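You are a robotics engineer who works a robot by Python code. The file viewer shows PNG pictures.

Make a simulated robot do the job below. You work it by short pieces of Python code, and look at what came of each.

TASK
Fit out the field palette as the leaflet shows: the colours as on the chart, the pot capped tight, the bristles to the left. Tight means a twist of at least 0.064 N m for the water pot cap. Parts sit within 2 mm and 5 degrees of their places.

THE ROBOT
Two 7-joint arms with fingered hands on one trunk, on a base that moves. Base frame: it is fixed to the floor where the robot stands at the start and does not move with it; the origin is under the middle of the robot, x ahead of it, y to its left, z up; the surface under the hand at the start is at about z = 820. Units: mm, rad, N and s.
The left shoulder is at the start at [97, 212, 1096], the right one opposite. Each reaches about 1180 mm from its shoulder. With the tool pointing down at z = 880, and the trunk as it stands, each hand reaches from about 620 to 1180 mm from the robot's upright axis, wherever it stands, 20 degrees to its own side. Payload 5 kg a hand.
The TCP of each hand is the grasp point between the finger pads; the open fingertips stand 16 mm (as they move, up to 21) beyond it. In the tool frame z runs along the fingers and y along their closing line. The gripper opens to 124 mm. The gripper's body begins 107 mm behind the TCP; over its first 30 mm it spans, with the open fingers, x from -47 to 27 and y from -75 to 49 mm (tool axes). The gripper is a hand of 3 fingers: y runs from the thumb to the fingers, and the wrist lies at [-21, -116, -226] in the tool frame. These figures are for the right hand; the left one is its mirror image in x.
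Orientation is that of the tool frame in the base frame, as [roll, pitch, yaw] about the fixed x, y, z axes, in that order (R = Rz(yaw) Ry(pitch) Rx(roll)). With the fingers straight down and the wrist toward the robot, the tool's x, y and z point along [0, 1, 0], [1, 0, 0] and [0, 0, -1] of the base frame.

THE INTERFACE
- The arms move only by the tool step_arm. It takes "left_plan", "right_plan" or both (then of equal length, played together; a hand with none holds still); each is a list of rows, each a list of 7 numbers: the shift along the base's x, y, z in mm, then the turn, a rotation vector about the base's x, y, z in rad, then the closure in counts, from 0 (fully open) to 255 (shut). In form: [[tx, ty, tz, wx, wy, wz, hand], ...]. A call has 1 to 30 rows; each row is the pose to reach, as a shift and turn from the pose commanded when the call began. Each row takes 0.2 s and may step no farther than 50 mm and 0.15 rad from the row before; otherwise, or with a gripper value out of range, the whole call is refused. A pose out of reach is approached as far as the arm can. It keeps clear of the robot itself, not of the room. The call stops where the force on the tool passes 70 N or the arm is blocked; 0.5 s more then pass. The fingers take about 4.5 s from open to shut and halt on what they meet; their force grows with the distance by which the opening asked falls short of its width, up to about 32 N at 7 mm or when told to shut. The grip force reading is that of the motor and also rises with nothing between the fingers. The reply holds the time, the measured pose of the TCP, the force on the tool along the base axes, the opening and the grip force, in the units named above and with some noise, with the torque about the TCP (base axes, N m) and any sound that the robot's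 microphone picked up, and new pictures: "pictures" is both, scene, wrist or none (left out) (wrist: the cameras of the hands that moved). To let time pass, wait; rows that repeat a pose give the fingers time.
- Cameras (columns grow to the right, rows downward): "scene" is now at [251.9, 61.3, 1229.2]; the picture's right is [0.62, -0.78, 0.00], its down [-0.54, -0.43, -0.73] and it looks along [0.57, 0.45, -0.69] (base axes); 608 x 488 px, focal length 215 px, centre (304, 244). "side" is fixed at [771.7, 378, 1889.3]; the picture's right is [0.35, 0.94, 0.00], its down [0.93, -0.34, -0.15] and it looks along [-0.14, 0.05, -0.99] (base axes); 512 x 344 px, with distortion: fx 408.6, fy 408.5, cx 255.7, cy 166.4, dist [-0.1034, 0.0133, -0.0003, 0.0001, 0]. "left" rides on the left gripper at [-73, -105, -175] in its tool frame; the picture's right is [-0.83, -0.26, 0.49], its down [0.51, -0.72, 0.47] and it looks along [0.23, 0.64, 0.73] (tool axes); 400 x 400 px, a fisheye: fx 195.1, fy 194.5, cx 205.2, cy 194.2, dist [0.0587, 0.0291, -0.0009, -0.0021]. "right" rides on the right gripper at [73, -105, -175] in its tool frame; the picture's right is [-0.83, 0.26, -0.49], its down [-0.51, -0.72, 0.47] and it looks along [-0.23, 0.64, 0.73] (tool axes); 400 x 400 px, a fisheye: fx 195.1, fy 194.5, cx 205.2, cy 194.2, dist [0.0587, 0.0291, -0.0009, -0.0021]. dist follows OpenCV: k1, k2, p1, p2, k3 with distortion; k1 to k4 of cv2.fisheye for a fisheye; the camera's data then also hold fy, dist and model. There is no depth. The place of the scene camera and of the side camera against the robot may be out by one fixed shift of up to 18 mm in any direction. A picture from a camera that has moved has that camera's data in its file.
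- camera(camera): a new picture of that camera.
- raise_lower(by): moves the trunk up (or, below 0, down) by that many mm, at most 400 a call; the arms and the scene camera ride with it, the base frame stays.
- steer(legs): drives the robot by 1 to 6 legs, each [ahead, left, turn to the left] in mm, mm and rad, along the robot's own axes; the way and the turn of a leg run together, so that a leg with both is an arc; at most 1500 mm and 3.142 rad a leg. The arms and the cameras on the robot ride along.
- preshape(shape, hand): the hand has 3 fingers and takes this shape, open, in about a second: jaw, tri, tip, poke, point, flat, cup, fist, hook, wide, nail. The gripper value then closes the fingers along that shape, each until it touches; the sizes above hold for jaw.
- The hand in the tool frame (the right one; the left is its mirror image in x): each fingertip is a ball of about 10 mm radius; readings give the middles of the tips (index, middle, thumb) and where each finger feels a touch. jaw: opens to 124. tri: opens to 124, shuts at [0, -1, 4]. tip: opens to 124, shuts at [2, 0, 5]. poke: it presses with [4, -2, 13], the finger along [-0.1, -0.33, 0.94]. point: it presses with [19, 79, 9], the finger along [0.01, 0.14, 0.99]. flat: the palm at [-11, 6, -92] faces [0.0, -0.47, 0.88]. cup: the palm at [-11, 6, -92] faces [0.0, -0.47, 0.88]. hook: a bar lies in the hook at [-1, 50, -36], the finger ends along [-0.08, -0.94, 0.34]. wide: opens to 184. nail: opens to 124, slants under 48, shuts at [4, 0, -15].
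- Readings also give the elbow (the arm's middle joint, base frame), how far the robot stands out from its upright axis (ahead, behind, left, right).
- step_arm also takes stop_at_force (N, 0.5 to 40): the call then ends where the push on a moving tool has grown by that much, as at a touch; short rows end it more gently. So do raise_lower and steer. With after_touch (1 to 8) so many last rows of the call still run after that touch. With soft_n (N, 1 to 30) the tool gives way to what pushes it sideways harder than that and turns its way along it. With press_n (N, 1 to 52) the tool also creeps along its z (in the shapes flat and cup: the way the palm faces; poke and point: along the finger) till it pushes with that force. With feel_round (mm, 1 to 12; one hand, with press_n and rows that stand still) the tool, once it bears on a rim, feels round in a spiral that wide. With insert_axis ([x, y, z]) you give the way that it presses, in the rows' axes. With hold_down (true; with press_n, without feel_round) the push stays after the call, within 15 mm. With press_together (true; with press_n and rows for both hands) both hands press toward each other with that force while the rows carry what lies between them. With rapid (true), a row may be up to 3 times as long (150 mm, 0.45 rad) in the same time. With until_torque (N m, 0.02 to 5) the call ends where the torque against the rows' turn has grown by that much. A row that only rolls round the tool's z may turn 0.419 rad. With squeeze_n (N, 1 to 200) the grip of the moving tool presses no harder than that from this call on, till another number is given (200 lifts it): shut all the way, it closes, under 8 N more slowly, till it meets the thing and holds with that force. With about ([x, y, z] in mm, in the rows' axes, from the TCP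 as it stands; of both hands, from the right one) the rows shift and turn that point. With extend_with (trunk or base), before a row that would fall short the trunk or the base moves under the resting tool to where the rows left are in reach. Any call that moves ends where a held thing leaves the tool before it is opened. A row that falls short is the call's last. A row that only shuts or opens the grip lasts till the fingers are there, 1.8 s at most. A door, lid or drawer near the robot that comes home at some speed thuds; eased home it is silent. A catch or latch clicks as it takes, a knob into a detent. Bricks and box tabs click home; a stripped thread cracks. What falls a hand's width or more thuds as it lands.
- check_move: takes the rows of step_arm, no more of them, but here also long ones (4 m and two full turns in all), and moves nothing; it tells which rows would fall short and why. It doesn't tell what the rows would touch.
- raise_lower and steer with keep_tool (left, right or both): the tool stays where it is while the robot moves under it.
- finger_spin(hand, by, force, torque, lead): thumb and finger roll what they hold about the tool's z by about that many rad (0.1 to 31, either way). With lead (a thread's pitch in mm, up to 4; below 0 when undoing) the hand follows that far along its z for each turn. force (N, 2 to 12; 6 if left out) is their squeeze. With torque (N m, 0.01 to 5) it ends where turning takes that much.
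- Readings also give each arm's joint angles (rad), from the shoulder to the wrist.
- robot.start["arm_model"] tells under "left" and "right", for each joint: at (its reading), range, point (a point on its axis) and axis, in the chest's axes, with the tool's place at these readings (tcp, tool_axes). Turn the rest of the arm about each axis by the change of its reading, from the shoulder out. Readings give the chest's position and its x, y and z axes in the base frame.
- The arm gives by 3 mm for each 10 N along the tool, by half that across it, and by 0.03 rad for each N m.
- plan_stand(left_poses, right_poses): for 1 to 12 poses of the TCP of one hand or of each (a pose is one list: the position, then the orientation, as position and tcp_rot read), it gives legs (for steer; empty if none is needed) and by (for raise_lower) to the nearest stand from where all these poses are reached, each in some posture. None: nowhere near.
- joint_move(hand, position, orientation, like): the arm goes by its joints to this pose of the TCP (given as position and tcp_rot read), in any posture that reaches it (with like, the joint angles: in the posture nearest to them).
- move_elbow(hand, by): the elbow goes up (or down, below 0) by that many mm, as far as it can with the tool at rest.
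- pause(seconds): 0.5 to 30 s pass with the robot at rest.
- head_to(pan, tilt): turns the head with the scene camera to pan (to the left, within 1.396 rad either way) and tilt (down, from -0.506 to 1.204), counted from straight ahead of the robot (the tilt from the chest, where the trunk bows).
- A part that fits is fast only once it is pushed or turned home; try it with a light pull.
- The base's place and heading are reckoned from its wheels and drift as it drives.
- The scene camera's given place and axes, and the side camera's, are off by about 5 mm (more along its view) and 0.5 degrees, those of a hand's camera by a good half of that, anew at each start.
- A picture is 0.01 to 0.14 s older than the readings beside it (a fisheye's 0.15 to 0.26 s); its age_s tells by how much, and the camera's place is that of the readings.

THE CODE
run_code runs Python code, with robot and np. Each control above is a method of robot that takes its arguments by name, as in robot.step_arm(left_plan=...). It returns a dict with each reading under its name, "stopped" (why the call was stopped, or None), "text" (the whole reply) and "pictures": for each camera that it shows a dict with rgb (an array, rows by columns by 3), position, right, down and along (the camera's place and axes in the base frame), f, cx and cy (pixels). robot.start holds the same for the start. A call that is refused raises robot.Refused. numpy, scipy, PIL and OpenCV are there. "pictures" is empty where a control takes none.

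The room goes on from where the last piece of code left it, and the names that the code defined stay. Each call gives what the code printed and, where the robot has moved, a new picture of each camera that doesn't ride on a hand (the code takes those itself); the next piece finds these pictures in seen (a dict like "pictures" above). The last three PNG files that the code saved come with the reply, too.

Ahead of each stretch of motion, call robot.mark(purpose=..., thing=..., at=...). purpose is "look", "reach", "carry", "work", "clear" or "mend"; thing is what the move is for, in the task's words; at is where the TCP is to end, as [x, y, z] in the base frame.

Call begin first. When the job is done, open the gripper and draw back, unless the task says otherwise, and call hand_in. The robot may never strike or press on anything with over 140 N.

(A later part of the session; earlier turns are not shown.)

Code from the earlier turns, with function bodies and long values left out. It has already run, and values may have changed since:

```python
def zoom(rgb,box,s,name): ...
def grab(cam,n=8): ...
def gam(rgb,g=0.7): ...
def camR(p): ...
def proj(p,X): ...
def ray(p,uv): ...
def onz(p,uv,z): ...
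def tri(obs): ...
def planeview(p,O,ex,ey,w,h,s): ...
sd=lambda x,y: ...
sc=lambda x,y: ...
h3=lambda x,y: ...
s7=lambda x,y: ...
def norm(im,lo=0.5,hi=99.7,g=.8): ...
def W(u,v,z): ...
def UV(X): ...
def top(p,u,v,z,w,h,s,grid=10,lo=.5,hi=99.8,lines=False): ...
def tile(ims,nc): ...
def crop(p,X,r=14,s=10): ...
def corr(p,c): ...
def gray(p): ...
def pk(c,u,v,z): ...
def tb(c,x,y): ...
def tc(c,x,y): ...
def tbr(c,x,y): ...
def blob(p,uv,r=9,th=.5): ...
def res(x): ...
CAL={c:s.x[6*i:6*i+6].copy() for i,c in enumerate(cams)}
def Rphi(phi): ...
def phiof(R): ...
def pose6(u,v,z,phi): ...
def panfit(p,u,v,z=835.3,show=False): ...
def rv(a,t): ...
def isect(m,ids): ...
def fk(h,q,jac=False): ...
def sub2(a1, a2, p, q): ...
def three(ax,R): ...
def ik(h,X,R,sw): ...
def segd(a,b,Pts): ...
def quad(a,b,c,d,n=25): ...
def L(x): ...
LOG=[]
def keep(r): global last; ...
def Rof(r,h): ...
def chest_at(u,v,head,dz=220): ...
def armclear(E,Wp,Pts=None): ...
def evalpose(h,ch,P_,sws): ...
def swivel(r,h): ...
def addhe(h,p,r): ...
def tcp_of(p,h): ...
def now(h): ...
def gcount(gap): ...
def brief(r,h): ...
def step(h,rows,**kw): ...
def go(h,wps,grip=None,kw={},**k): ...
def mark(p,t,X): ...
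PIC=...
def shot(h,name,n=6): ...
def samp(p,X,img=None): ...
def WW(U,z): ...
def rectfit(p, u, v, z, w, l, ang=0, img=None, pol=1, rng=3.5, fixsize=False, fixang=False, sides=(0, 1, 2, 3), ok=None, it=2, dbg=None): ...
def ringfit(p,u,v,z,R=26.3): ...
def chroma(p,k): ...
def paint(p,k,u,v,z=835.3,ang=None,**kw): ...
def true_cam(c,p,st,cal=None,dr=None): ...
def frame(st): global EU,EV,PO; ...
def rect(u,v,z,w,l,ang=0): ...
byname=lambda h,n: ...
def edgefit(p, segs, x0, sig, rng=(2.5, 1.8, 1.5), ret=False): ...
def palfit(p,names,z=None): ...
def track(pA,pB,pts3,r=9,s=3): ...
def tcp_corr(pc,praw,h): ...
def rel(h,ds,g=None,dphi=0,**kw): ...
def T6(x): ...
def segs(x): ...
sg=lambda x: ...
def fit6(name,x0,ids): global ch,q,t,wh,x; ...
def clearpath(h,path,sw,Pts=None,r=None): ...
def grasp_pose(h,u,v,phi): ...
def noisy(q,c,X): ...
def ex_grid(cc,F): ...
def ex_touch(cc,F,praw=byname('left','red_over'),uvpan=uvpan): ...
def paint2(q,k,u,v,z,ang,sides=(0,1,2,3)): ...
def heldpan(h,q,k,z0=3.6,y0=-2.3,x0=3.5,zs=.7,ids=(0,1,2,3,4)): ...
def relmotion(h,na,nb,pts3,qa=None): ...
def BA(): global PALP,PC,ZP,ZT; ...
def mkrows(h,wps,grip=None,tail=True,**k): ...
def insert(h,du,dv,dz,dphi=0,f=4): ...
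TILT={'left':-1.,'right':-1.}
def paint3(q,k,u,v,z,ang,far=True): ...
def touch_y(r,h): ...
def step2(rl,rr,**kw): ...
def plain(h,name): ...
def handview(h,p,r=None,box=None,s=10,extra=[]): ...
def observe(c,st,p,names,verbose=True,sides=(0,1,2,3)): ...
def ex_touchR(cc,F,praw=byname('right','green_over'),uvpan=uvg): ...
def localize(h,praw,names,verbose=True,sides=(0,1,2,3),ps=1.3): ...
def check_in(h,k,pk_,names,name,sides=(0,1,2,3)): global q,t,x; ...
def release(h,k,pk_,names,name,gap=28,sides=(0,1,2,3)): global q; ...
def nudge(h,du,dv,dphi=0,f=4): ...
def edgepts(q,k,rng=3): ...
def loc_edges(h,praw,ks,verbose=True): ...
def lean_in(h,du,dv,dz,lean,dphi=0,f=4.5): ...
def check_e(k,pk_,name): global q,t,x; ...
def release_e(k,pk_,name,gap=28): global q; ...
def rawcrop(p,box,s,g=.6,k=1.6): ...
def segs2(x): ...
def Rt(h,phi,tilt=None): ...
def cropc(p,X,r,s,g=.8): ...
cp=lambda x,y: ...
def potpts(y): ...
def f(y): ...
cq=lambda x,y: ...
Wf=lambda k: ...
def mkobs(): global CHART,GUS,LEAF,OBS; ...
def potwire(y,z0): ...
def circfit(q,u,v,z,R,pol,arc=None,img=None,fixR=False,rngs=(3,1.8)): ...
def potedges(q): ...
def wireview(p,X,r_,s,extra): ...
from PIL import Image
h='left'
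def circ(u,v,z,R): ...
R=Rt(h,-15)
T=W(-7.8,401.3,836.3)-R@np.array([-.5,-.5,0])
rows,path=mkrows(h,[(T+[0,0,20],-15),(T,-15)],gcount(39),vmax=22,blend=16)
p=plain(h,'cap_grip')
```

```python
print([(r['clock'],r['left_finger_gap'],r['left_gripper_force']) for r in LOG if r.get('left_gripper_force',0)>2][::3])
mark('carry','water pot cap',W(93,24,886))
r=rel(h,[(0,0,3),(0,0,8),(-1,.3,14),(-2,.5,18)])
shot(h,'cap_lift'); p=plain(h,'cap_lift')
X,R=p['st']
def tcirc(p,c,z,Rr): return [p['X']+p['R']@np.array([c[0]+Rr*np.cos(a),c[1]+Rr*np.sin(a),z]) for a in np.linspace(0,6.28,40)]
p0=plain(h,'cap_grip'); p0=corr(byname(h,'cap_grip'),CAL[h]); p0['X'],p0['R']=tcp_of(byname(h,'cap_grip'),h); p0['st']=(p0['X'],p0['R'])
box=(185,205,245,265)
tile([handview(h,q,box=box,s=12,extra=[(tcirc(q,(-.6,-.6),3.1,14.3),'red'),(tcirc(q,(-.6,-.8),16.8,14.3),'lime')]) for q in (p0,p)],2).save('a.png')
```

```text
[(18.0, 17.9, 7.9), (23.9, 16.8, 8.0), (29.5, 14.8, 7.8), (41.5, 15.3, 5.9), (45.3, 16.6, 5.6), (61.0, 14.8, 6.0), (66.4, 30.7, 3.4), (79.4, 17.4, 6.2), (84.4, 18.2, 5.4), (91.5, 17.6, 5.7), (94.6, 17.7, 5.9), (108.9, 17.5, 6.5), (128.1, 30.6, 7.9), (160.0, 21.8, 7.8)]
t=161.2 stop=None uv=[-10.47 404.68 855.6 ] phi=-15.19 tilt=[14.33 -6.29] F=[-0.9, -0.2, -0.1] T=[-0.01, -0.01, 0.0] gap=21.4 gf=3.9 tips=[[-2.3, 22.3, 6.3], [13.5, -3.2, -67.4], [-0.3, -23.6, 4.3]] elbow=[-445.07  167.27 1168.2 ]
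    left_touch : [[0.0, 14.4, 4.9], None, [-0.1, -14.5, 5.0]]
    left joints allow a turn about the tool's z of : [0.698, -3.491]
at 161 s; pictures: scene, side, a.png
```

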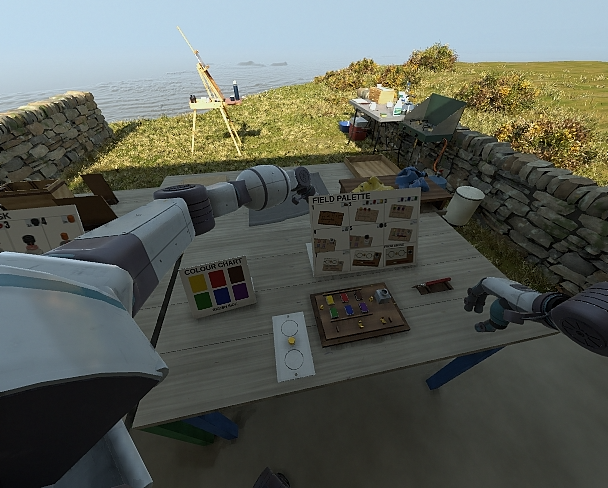

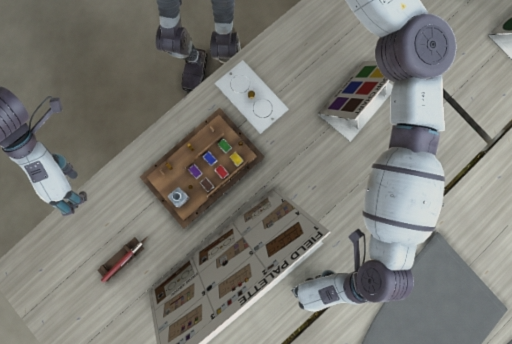

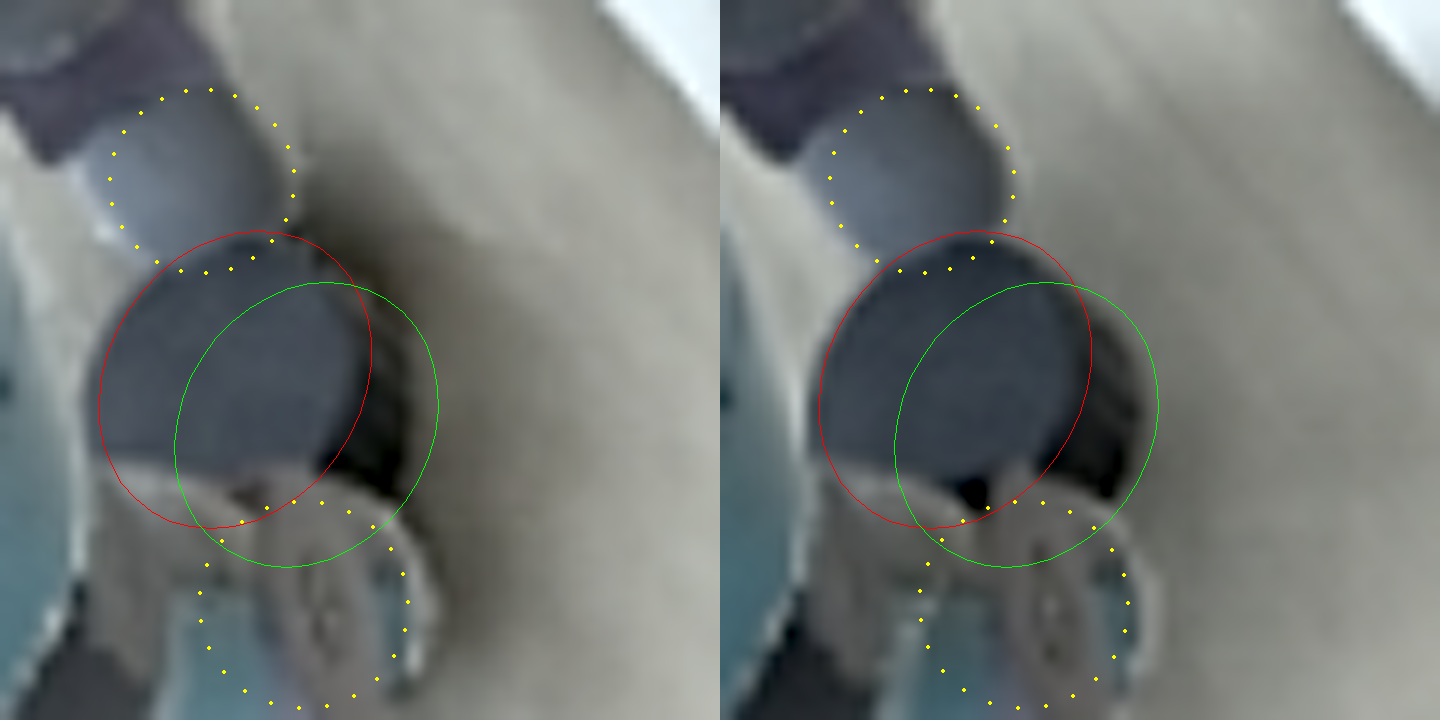

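```python
wps=[(W(-110,422,905),-15),(W(-245,335,935),-12),(W(-205,105,935),-3),(W(86,44,912),0)]
rows,path=mkrows(h,wps,blend=160,vmax=40)
for sw in (70,86,100): o=clearpath(h,path,sw)
print(robot.check_move(left_plan=rows)['text'])
o=clearpath(h,path,86); assert o[:,:2].min()>35 and len(rows)<=30
r=step(h,rows); print(swivel(r,h),r['left_joint angles'])
shot(h,'cap_over'); p=plain(h,'cap_over')
Image.fromarray(gam(p['rgb'])).resize((900,900),Image.LANCZOS).save('a.png')
handview(h,p,box=(180,190,280,290),s=10,extra=[(tcirc(p,(.5,0),3.1,14.3),'red'),(tcirc(p,(.5,-.2),16.8,14.3),'lime'),(circ(93,24.1,878.5,11.5),'cyan')]).save('b.png')
```

```text
22 rows; min hand clr, arm clr, joint margin, elbow z: [  47.   57.   30. 1061.] [ 0  0 13 12]
22 rows; min hand clr, arm clr, joint margin, elbow z: [  47.   64.   30. 1158.] [ 0  0 13 12]
22 rows; min hand clr, arm clr, joint margin, elbow z: [  47.   67.   30. 1210.] [ 0  0 13  0]
every row is in reach
left fingertips at the last pose, as now bent (base frame): [[656.0, 201.0, 905.0], [660.0, 230.0, 978.0], [640.0, 244.0, 906.0]]
22 rows; min hand clr, arm clr, joint margin, elbow z: [  47.   64.   30. 1158.] [ 0  0 13 12]
t=166.3 stop=None uv=[ 85.32  44.37 909.55] phi=0.23 tilt=[14.46 -1.62] F=[-0.5, -0.9, -0.5] T=[0.0, 0.0, -0.01] gap=22.4 gf=3.4 tips=[[-1.4, 20.6, 4.3], [11.6, -4.9, -67.1], [-0.3, -23.6, 4.3]] elbow=[-468.74  161.1  1145.5 ]
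    left_touch : [[-0.5, 14.1, 5.6], None, [0.9, -15.4, 5.2]]
    left joints allow a turn about the tool's z of : [3.316, -2.443]
(np.float64(3.1116543276870323), 78) [1.304, 0.888, -1.23, 1.953, 0.962, -0.948, 0.367]
at 166 s; pictures: scene, side, a.png, b.png
```

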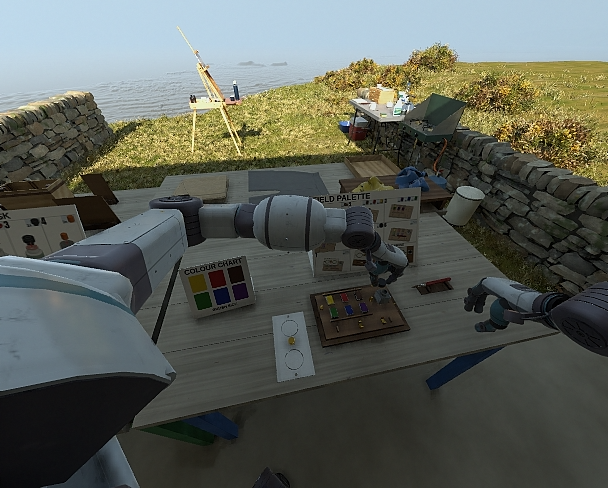

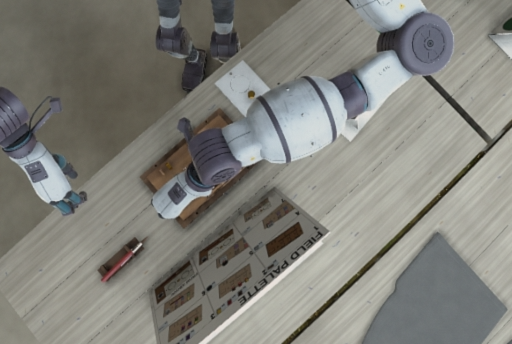

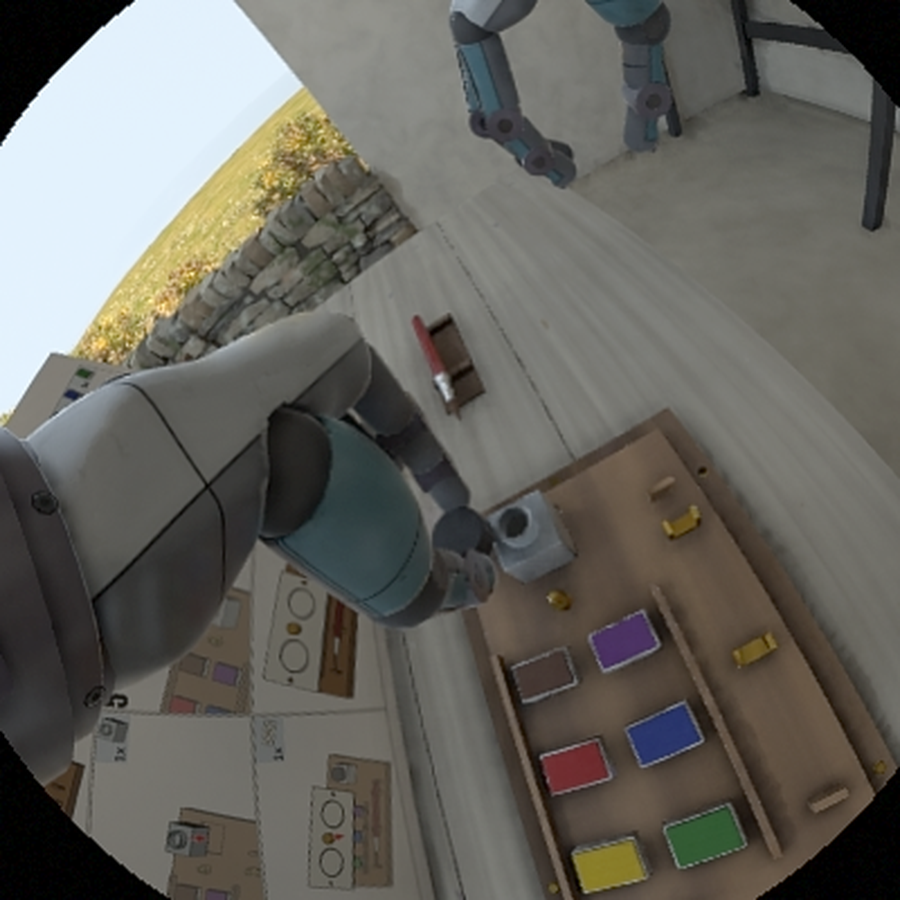

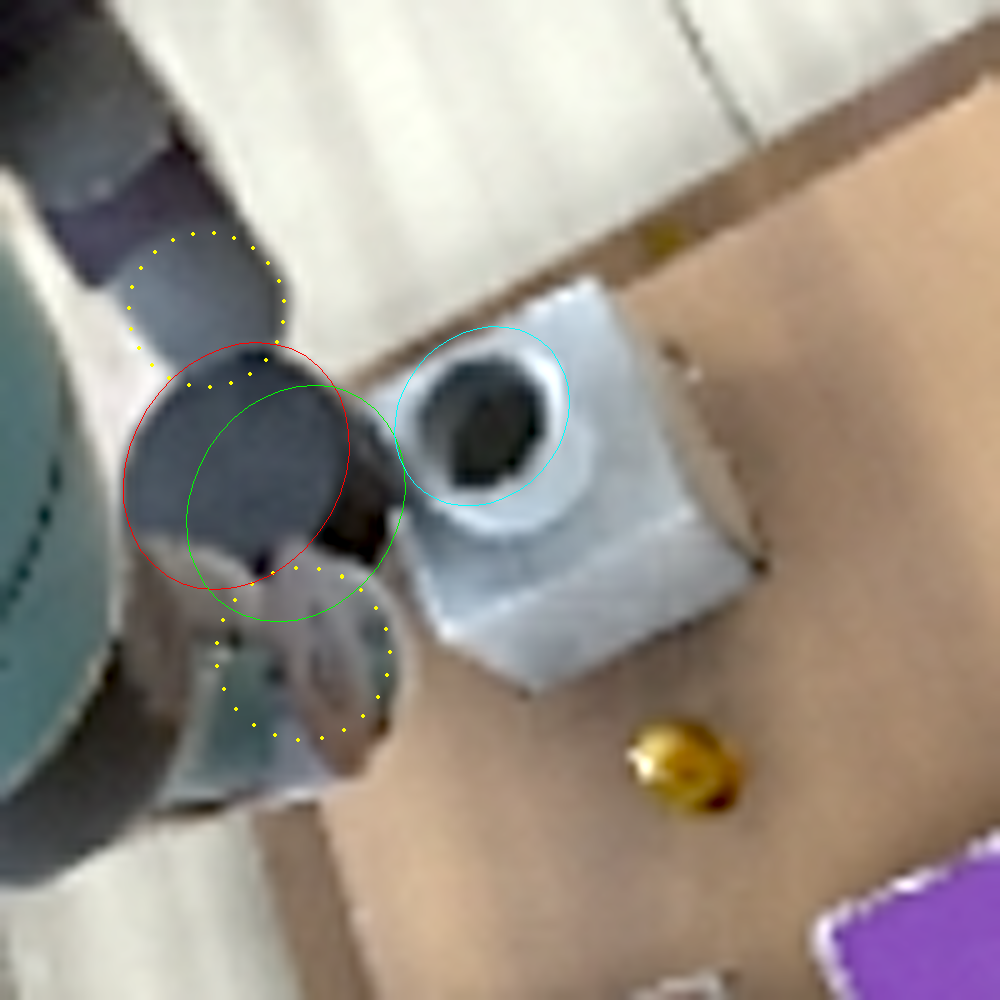

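```python
q=localize(h,byname(h,'cap_over'),['sgreen','sblue','syellow','sred'])
print(UV(p['X']),UV(last['left_position']))
for nm,c in (('plain',p),('loc',q)):
    for z in (877,878.5):
        x,e=circfit(c,92.5,24.1,z,8.3,1); print(nm,z,'neck inner',x,e,'rel tool',c['R'].T@(W(x[0],x[1],z)-c['X']))
# cap in hand
Xu=UV(p['X'])
ct=circfit(p,Xu[0],Xu[1]+.5,Xu[2]-3.1,14.3,1,arc=list(range(35,115,5))+list(range(-50,-20,5)),fixR=True); print('cap top',ct,ct[0][:2]-Xu[:2])
ct=circfit(p,Xu[0],Xu[1]+.5,Xu[2]-3.1,14.3,-1,arc=range(200,270,5),fixR=True); print('cap top near',ct,ct[0][:2]-Xu[:2])
cb=circfit(p,Xu[0],Xu[1]+.5,Xu[2]-16.8,14.3,1,arc=range(235,305,5),fixR=True); print('cap bottom',cb,cb[0][:2]-Xu[:2])
tile([top(p,Xu[0],Xu[1],Xu[2]-3.1,50,50,12,grid=5),top(p,Xu[0],Xu[1],Xu[2]-16.8,50,50,12,grid=5),top(q,93,24,878.5,50,50,12,grid=5),top(q,93,24,866,50,50,12,grid=5)],2).save('a.png')
top(q,0,-10,849,260,170,5).save('b.png')
print([n for n,_ in PIC['left']][-14:]); QCAP=q
```

```text
loc shift [ 1.93 -0.73  1.39] [ 0.01 -0.24  1.01] res [ 0.5 -1.2  0.6 -0.1 -0.3  0.  -1.3  1.2] sd [0.28 0.24 0.7 ] TCP [ 87.26  43.64 910.94] 0.29
[ 85.94  44.1  910.38] [ 86.56  43.82 911.2 ]
plain 877 neck inner [92.91 24.63  8.69] 0.1998914294521743 rel tool [-19.44   6.4   33.51]
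plain 878.5 neck inner [92.08 24.23  8.63] 0.19828383101334168 rel tool [-19.84   5.6   31.99]
loc 877 neck inner [94.55 24.35  8.73] 0.1930978686141982 rel tool [-19.27   6.7   34.07]
loc 878.5 neck inner [93.73 23.94  8.65] 0.19910122148237797 rel tool [-19.69   5.9   32.56]
cap top (array([85.48, 45.44, 14.3 ]), 0.14142175542798974) [-0.46  1.35]
cap top near (array([84.61, 46.8 , 14.3 ]), 0.10599025155759989) [-1.34  2.7 ]
cap bottom (array([84.1 , 44.87, 14.3 ]), 0.23799461362518848) [-1.84  0.78]
['pal6', 'B0', 'pot_pre', 'pot_grip', 'pot_over', 'pot_in', 'pot_in2', 'pot_in3', 'pot_rel', 'cap_hover', 'cap_down', 'cap_grip', 'cap_lift', 'cap_over']
at 166 s; pictures: a.png, b.png
```

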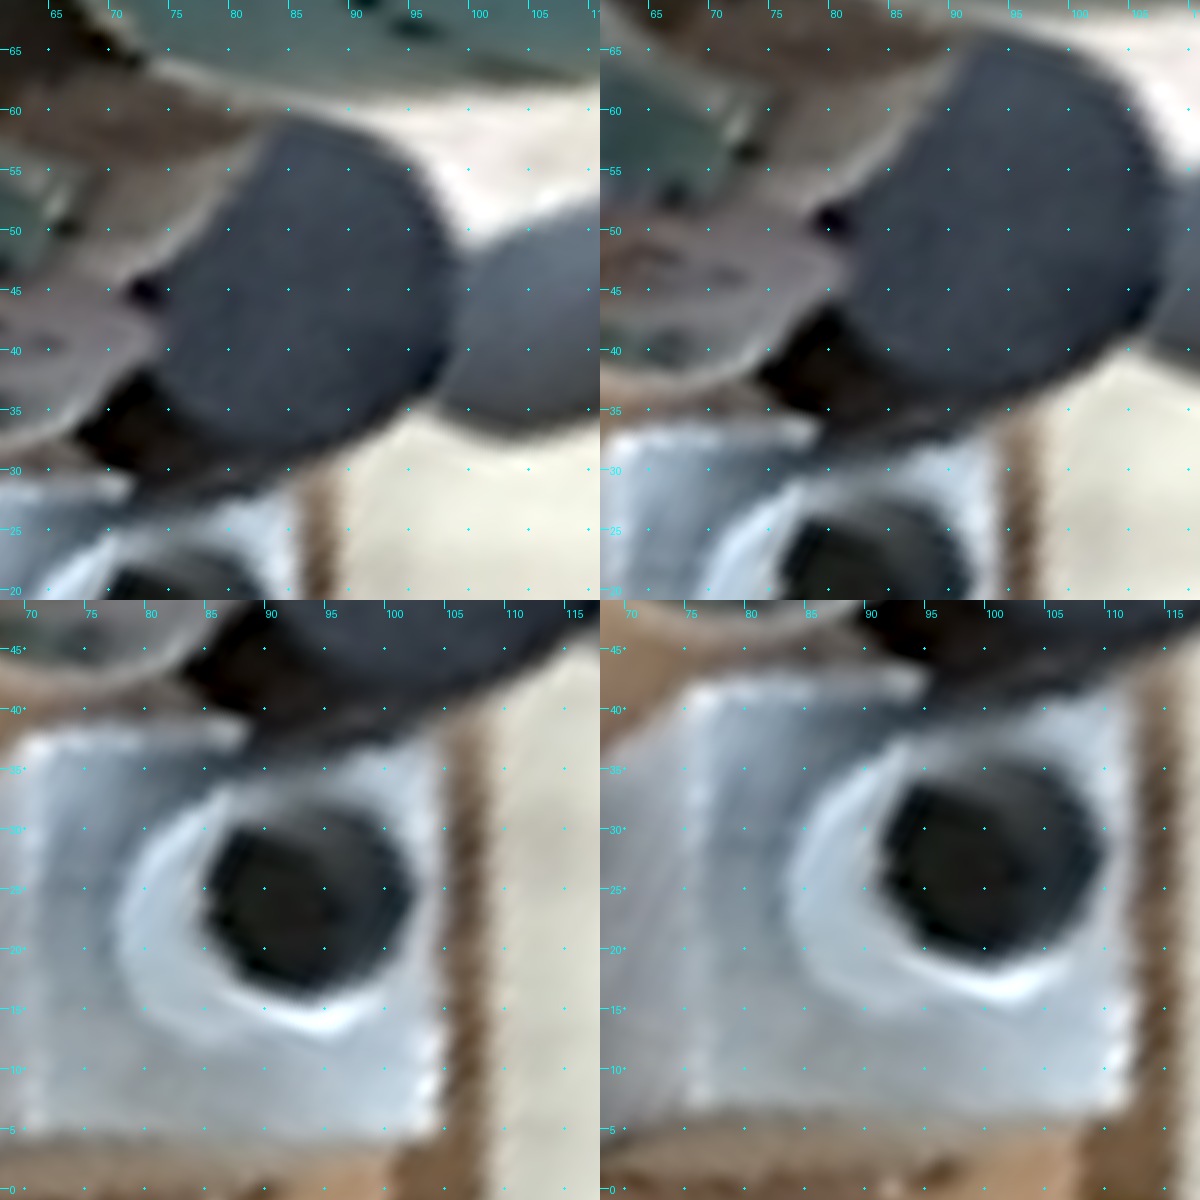

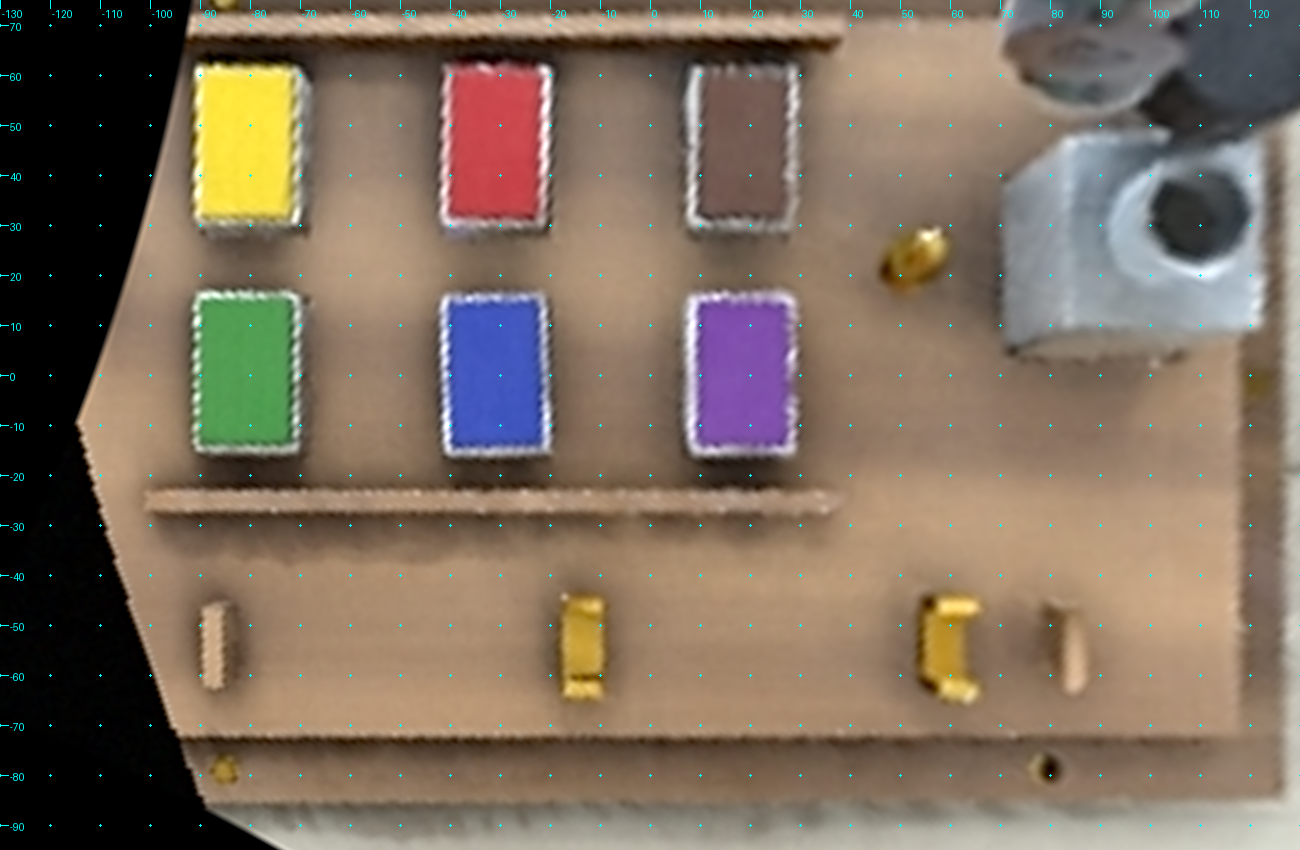

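```python
du,dv=7.0,-20.6
ds=[(du*.25,dv*.25,-1.5),(du*.6,dv*.6,-4),(du*.9,dv*.9,-7),(du,dv,-10.5),(du,dv,-13.5)]+[(du,dv,-13.5-1.5*i) for i in range(1,10)]
r=rel(h,ds,stop_at_force=2)
shot(h,'cap_set'); p=plain(h,'cap_set'); q=localize(h,byname(h,'cap_set'),['sgreen','sblue','sred'])
Xu=UV(q['X'])
ct=circfit(q,Xu[0],Xu[1]+.5,Xu[2]-3.1,14.3,1,arc=list(range(35,115,5))+list(range(-50,-20,5)),fixR=True); print('cap top',ct,ct[0][:2]-Xu[:2])
cb=circfit(q,Xu[0],Xu[1]+.5,Xu[2]-16.8,14.3,1,arc=range(235,305,5),fixR=True); print('cap bottom',cb,cb[0][:2]-Xu[:2])
handview(h,q,box=(180,190,280,290),s=9,extra=[(tcirc(q,(.5,0),3.1,14.3),'red'),(tcirc(q,(.5,-.2),16.8,14.3),'lime'),(circ(93.3,24.1,878.5,11.5),'cyan')]).save('a.png')
shot('right','cap_setR'); pr=plain('right','cap_setR'); tile([cropc(pr,W(93,24,875),30,10),Image.fromarray(gam(pr['rgb'])).resize((600,600))],2).save('b.png')
```

```text
t=169.6 stop=stopped in row 13 (left hand): the force on the tool changed by as much as was asked; the commanded pose now lies on the row's line, as far along as the tool got uv=[ 93.08  21.27 889.77] phi=0.17 tilt=[16.98 -0.88] F=[-0.4, -0.7, 1.1] T=[0.02, 0.01, 0.03] gap=22.8 gf=4.4 tips=[[-1.4, 20.6, 4.3], [12.1, -3.0, -68.3], [-0.3, -23.6, 4.3]] elbow=[-456.58  151.94 1127.3 ]
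    left_touch : [[-0.1, 13.2, 4.9], None, [1.3, -15.1, 4.6]]
    left joints allow a turn about the tool's z of : [3.316, -2.443]
    stopped in row 13 (left hand) : the force on the tool changed by as much as was asked; the commanded pose now lies on the row's line, as far along as the tool got
loc shift [1.01 0.24 0.63] [-0.04 -0.18  1.28] res [ 0.7 -0.2 -0.6 -0.4 -0.2  0.7] sd [0.31 0.24 0.62] TCP [ 94.09  21.51 890.39] 0.25
cap top (array([93.87, 23.21, 14.3 ]), 0.14971426252671627) [-0.22  1.7 ]
cap bottom (array([94.2 , 23.52, 14.3 ]), 0.1288887253237636) [0.11 2.01]
origin 62 113 scale 10
at 170 s; pictures: scene, side, a.png, b.png
```

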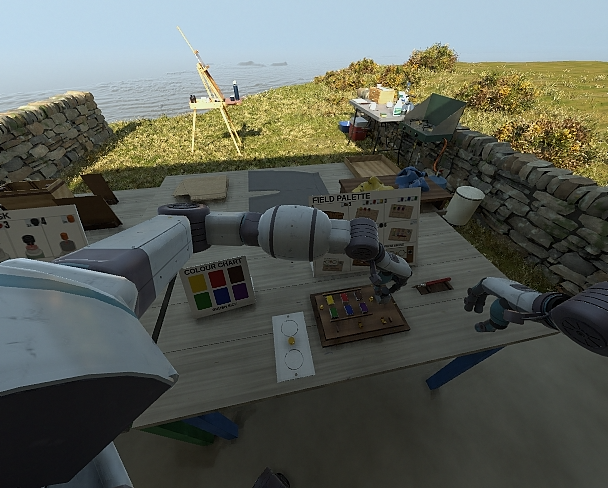

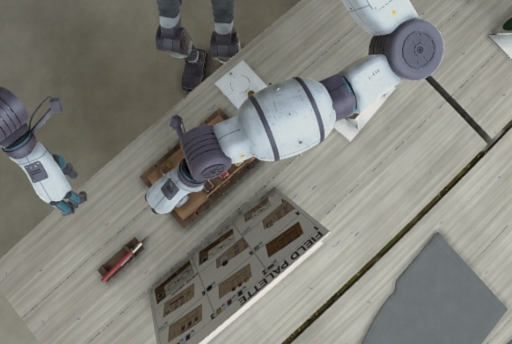

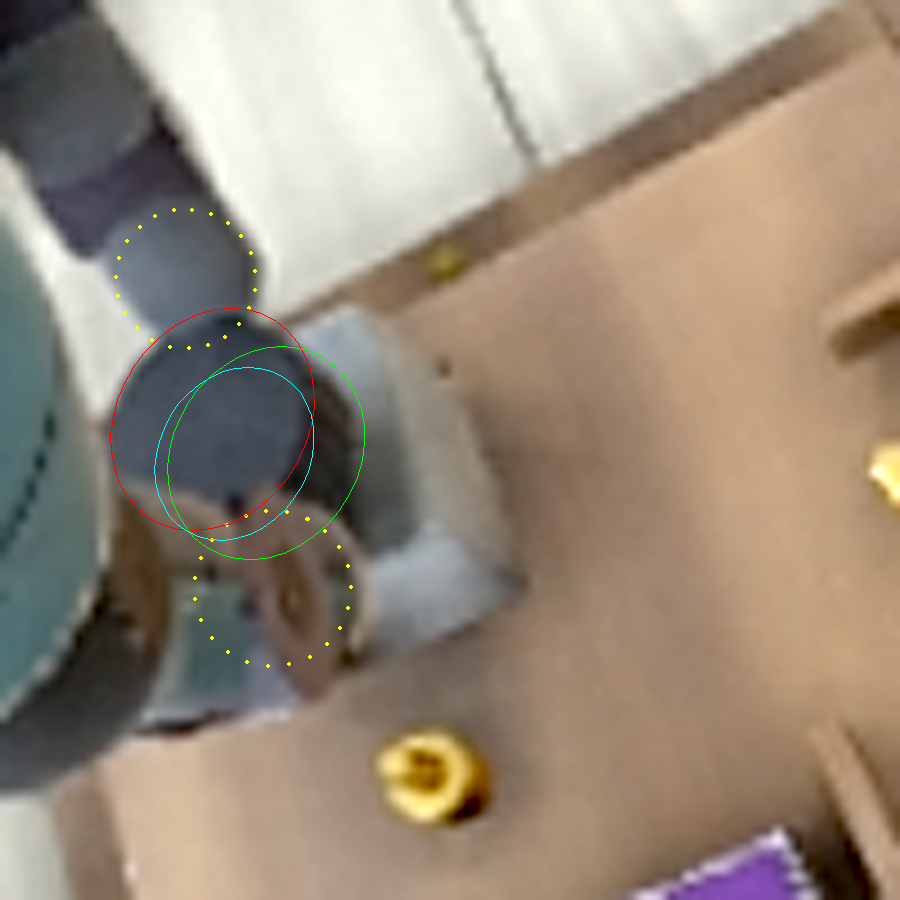

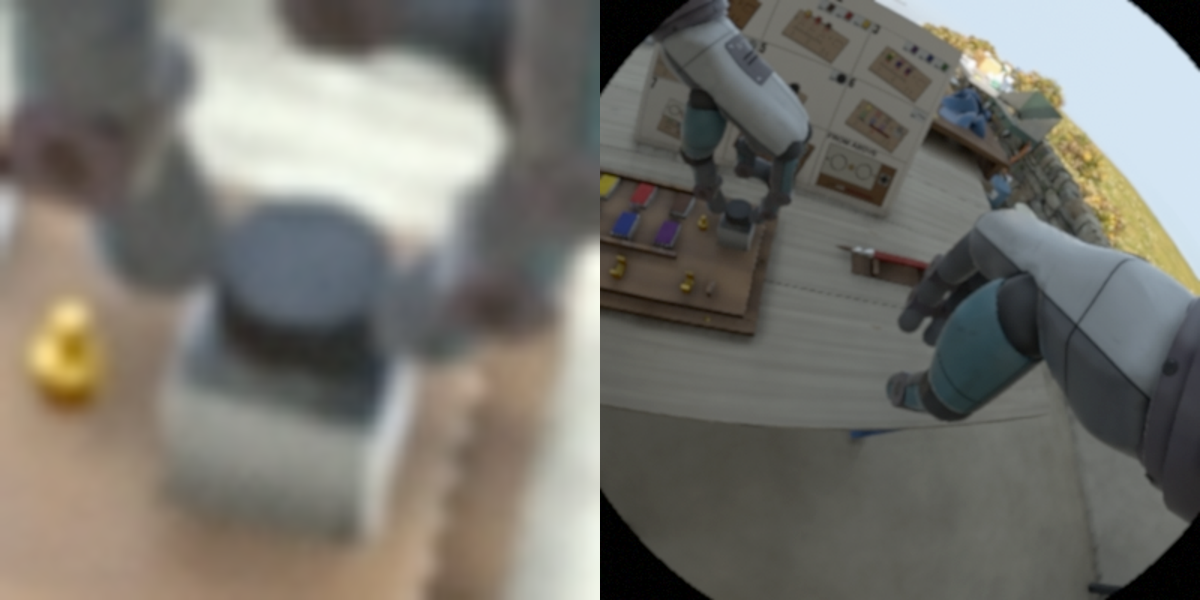

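```python
mark('work','water pot cap',W(93.6,24,886))
g=gcount(35)
r=rel(h,[(0,.5,0),(0,.5,0),(-.3,1.6,-2),(-.4,2.3,-3.6),(-.4,2.3,-4)],g=[255,g,g,g,g])
def capfit(name):
    shot(h,name); q=localize(h,byname(h,name),['sgreen','sblue','sred'])
    shot('right',name+'R',10); pr=localize('right',byname('right',name+'R'),['sblue','sred'])
    return q,pr
q,pr=capfit('cap_free')
for z in (883,885,887):
    print(z,'L',circfit(q,93.6+(887-z)*.6,24+(887-z)*.4,z,14.3,1,arc=list(range(25,115,5))+list(range(-50,-20,5)),fixR=True),circfit(q,93.6+(887-z)*.6,24+(887-z)*.4,z-13.7,14.3,1,arc=range(235,305,5),fixR=True))
ex=[(circ(93.6,24,887,14.3),'red'),(circ(93.6,24,873.3,14.3),'lime'),(rect(93.6,24,866,37,37,0),'cyan')]
tile([wireview(q,W(93,24,875),40,8,ex),wireview(pr,W(93,24,875),26,12,ex)],2).save('a.png')
```

```text
t=171.8 stop=None uv=[ 92.54  24.94 886.58] phi=0.16 tilt=[17.48  0.25] F=[-0.3, 0.5, -0.6] T=[0.0, -0.01, 0.01] gap=32.6 gf=0.1 tips=[[-0.5, 27.1, 5.1], [12.6, -3.1, -56.8], [0.1, -28.9, 4.2]] elbow=[-456.09  151.53 1127.6 ]
    left joints allow a turn about the tool's z of : [3.316, -2.443]
loc shift [ 0.77 -0.91  0.87] [ 0.01 -0.06  1.68] res [ 0.8 -0.1 -0.6 -0.4 -0.2  0.5] sd [0.32 0.23 0.62] TCP [ 93.31  24.03 887.45] 0.26
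loc shift [ 0.62  0.19 -0.6 ] [-0.45  0.1  -0.25] res [ 0.1 -0.4 -0.1  0.5] sd [0.71 0.91 1.08] TCP [ 245.18 -138.13  959.08] 67.09
883 L (array([96.56, 25.4 , 14.3 ]), 0.1382767231356592) (array([95.66, 24.58, 14.3 ]), 0.1033785537077403)
885 L (array([95.14, 24.43, 14.3 ]), 0.12016507717882696) (array([94.52, 23.94, 14.3 ]), 0.09390624795259583)
887 L (array([93.71, 23.45, 14.3 ]), 0.09828499171760363) (array([93.37, 23.3 , 14.3 ]), 0.08421292012147141)
at 172 s; pictures: scene, side, a.png
```

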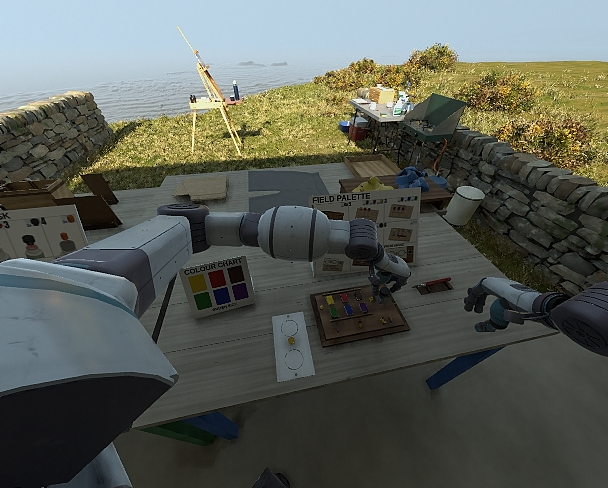

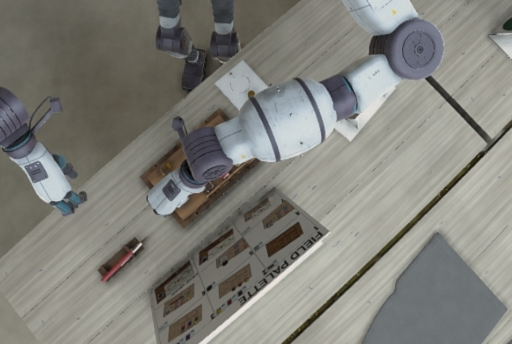

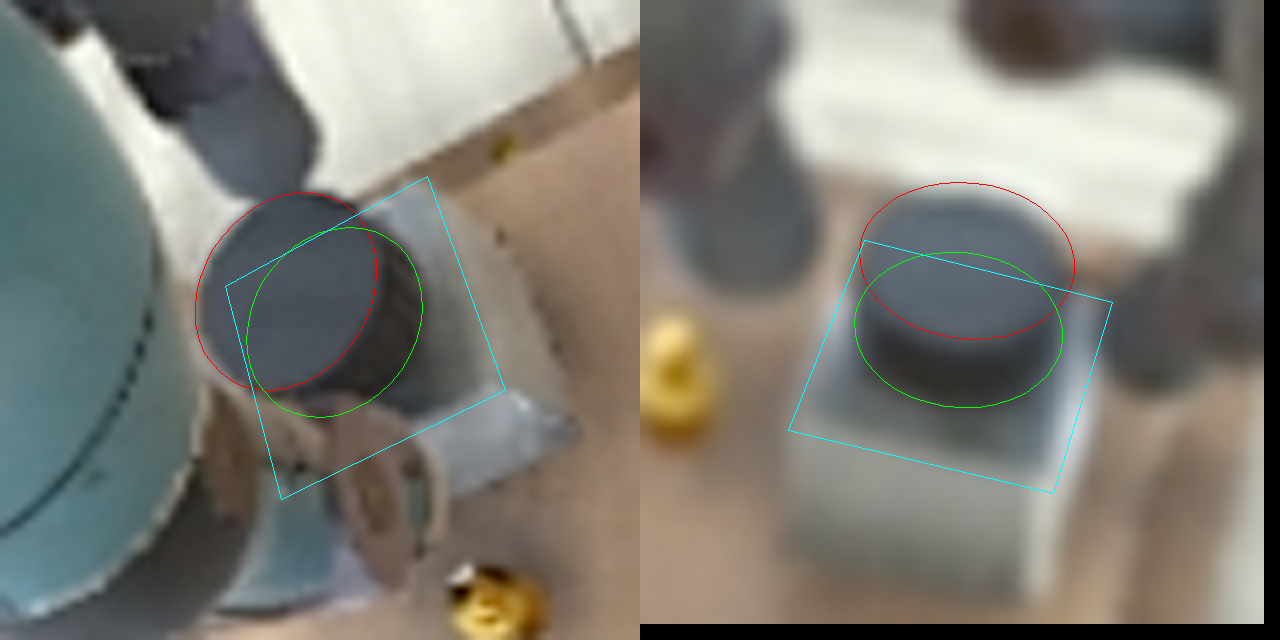

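```python
r=keep(robot.finger_spin(hand='left',by=6.3,force=7,torque=0.1,lead=3)); print(r['text']); brief(r,h)
q,pr=capfit('cap_s1')
def capz(q):
    for z in (881,883,885,887):
        try: print(z,'L',circfit(q,93.6,24,z,14.3,1,arc=list(range(25,100,5))+list(range(-50,-20,5)),fixR=True),circfit(q,93.6,24,z-13.7,14.3,1,arc=range(235,305,5),fixR=True))
        except Exception as e: print(z,e)
capz(q)
tile([wireview(q,W(93,24,875),40,8,ex),wireview(pr,W(93,24,875),26,12,ex)],2).save('a.png')
```

```text
clock: 196.2
left_position: [634.2, 208.2, 882.3]
left_tcp_rot: [3.123, 0.002, 0.384]
left_wrist_force: [0.4, -0.2, 0.7]
left_mean force: [0.06, -0.08, 0.01]
left_torque: [0.01, 0.02, 0.0]
left_finger_gap: 33.2
left_gripper_force: 0.0
left_shape: tip
left_fingertips: [[-2.4, 26.5, 5.0], [12.2, -4.4, -61.8], [1.3, -27.8, 3.0]]
left_joint angles: [1.262, 0.853, -1.241, 1.944, 0.89, -0.937, 0.401]
left_elbow: [550.9, 764.2, 1123.3]
right_position: [540.1, 6.5, 960.5]
right_tcp_rot: [3.129, 0.004, 1.552]
right_wrist_force: [0.7, -0.4, 0.3]
right_mean force: [-0.1, -0.02, 0.21]
right_torque: [0.01, 0.02, -0.02]
right_finger_gap: 31.6
right_gripper_force: 0.1
right_shape: jaw
right_fingertips: [[8.0, 26.0, 5.4], [-16.6, 25.6, 5.1], [-0.9, -27.3, 4.5]]
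right_joint angles: [1.407, 0.913, -1.274, 2.035, 0.852, -1.08, 0.7]
right_elbow: [33.0, -227.4, 1177.5]
trunk travel left (down, up): [-505.0, 59.0]
robot x, y, heading: [9.2, 429.6, -0.485]
stands out: [751.0, 260.0, 638.0, 655.0]
chest position: [29.6, 419.1, 1325.2]
chest axes: [[0.8377, -0.4409, -0.3222], [0.4658, 0.8849, 0.0], [0.2851, -0.1501, 0.9467]]
head pan, tilt: [0.675, 0.757]
fingers rolled: 6.266
strokes: 11
t=196.2 stop=None uv=[ 92.59  24.91 882.2 ] phi=0.17 tilt=[17.13 -0.39] F=[0.4, -0.2, 0.7] T=[0.01, 0.02, 0.0] gap=33.2 gf=0.0 tips=[[-2.4, 26.5, 5.0], [12.2, -4.4, -61.8], [1.3, -27.8, 3.0]] elbow=[-454.16  152.05 1123.3 ]
    left_mean force : [0.06, -0.08, 0.01]
    right_mean force : [-0.1, -0.02, 0.21]
    fingers rolled : 6.266
    strokes : 11
loc shift [ 0.65 -0.68  0.78] [-0.05 -0.19  1.78] res [ 0.9 -0.4 -0.4 -0.1 -0.4  0.5] sd [0.31 0.23 0.62] TCP [ 93.24  24.23 882.98] 0.27
loc shift [ 0.61  0.18 -0.67] [-0.49  0.13 -0.26] res [ 0.1 -0.5 -0.   0.6] sd [0.72 0.92 1.1 ] TCP [ 245.18 -138.1   959.14] 67.09
881 L (array([94.77, 24.11, 14.3 ]), 0.1020700630862077) (array([94.33, 23.69, 14.3 ]), 0.1089123692475571)
883 L (array([93.33, 23.15, 14.3 ]), 0.10997361044006126) (array([93.18, 23.06, 14.3 ]), 0.09969866215616108)
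885 L (array([91.89, 22.19, 14.3 ]), 0.14065877936016946) (array([92.03, 22.43, 14.3 ]), 0.09061703725961578)
887 L (array([95.4 , 22.78, 14.3 ]), 0.1964347462442877) (array([90.87, 21.8 , 14.3 ]), 0.07593885284271806)
at 196 s; pictures: scene, side, a.png
```

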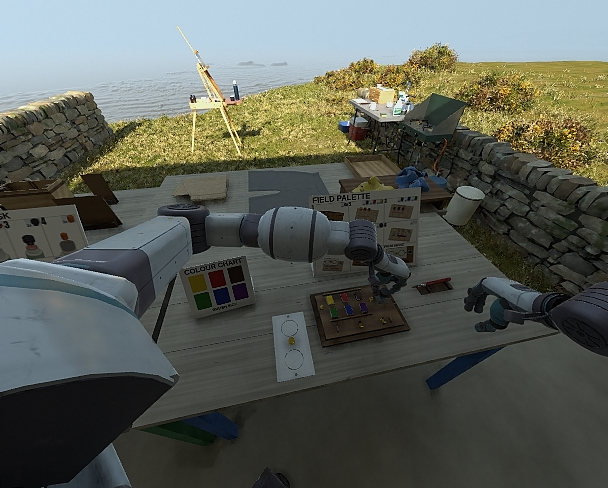

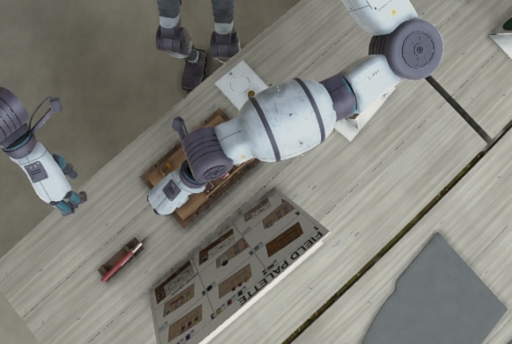

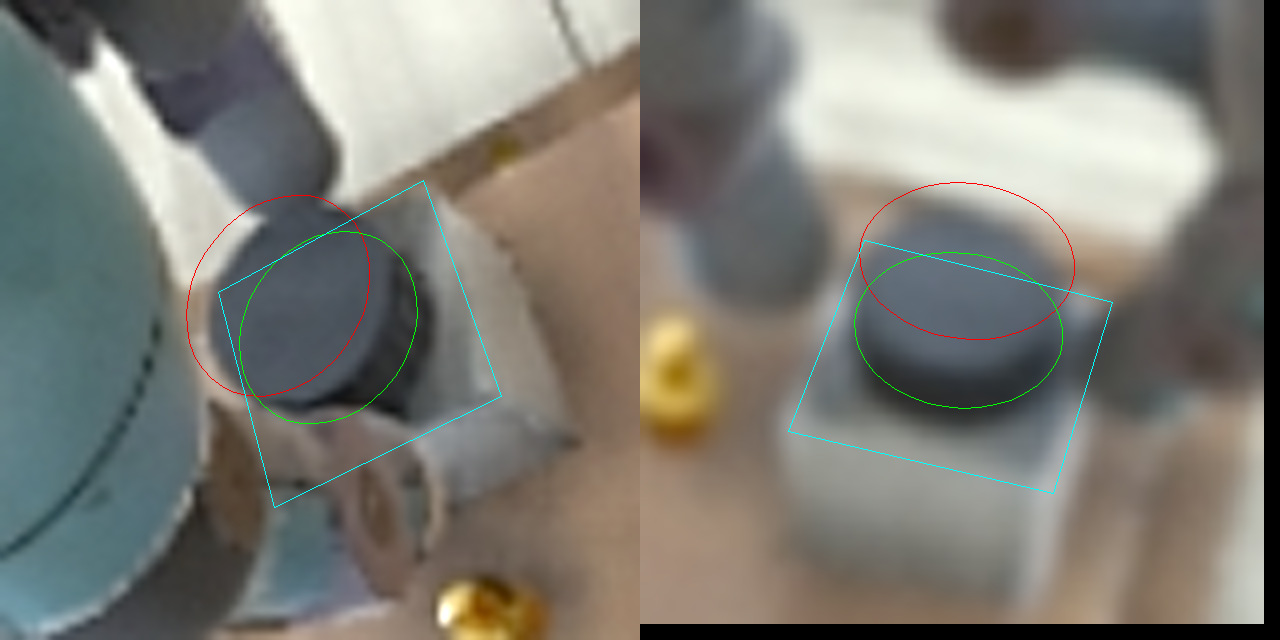

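```python
r=keep(robot.finger_spin(hand='left',by=5.0,force=8,torque=0.1,lead=3)); brief(r,h); print(r['text'][-400:])
q,pr=capfit('cap_s2')
capz(q)
tile([wireview(q,W(93,24,875),40,8,ex),wireview(pr,W(93,24,875),26,12,ex)],2).save('a.png')
```

```text
t=201.5 stop=the twist at the wrist rose to the torque asked for uv=[ 92.8   24.94 882.49] phi=0.17 tilt=[17.04 -0.34] F=[-0.3, 0.4, 0.8] T=[0.01, 0.0, 0.0] gap=25.9 gf=0.0 tips=[[-9.8, 22.5, 5.1], [12.2, -4.4, -61.8], [7.1, -26.7, 4.4]] elbow=[-454.16  152.05 1123.3 ]
    left_mean force : [0.01, -0.07, 0.21]
    right_mean force : [-0.32, 0.18, 0.09]
    fingers rolled : 0.559
    strokes : 1
0, -227.4, 1177.5]
trunk travel left (down, up): [-505.0, 59.0]
robot x, y, heading: [9.2, 429.6, -0.485]
stands out: [751.0, 260.0, 638.0, 655.0]
chest position: [29.7, 419.0, 1325.2]
chest axes: [[0.8377, -0.4409, -0.3223], [0.4658, 0.8849, 0.0], [0.2852, -0.1501, 0.9466]]
head pan, tilt: [0.675, 0.756]
fingers rolled: 0.559
strokes: 1
stopped: the twist at the wrist rose to the torque asked for
loc shift [ 0.44 -0.9   0.88] [-0.04 -0.17  2.89] res [ 1.1 -0.3 -0.6 -0.3 -0.4  0.7] sd [0.38 0.26 0.65] TCP [ 93.23  24.04 883.37] 0.34
loc shift [ 0.34  0.03 -0.74] [-0.47  0.15 -0.03] res [ 0.3 -0.4 -0.3  0.6] sd [0.7  0.89 1.09] TCP [ 245.03 -138.22  959.06] 67.1
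881 L (array([94.92, 23.89, 14.3 ]), 0.24463159729784767) (array([93.37, 24.09, 14.3 ]), 0.16095224324078927)
883 L (array([93.49, 22.96, 14.3 ]), 0.18681315818705535) (array([92.33, 23.45, 14.3 ]), 0.15499331308422448)
885 L (array([92.03, 22.04, 14.3 ]), 0.16382879472937883) (array([91.21, 22.81, 14.3 ]), 0.17793300612111196)
887 L (array([94.55, 23.74, 14.3 ]), 0.36383947744592504) (array([90.07, 22.18, 14.3 ]), 0.19428155799286806)
at 202 s; pictures: scene, side, a.png
```

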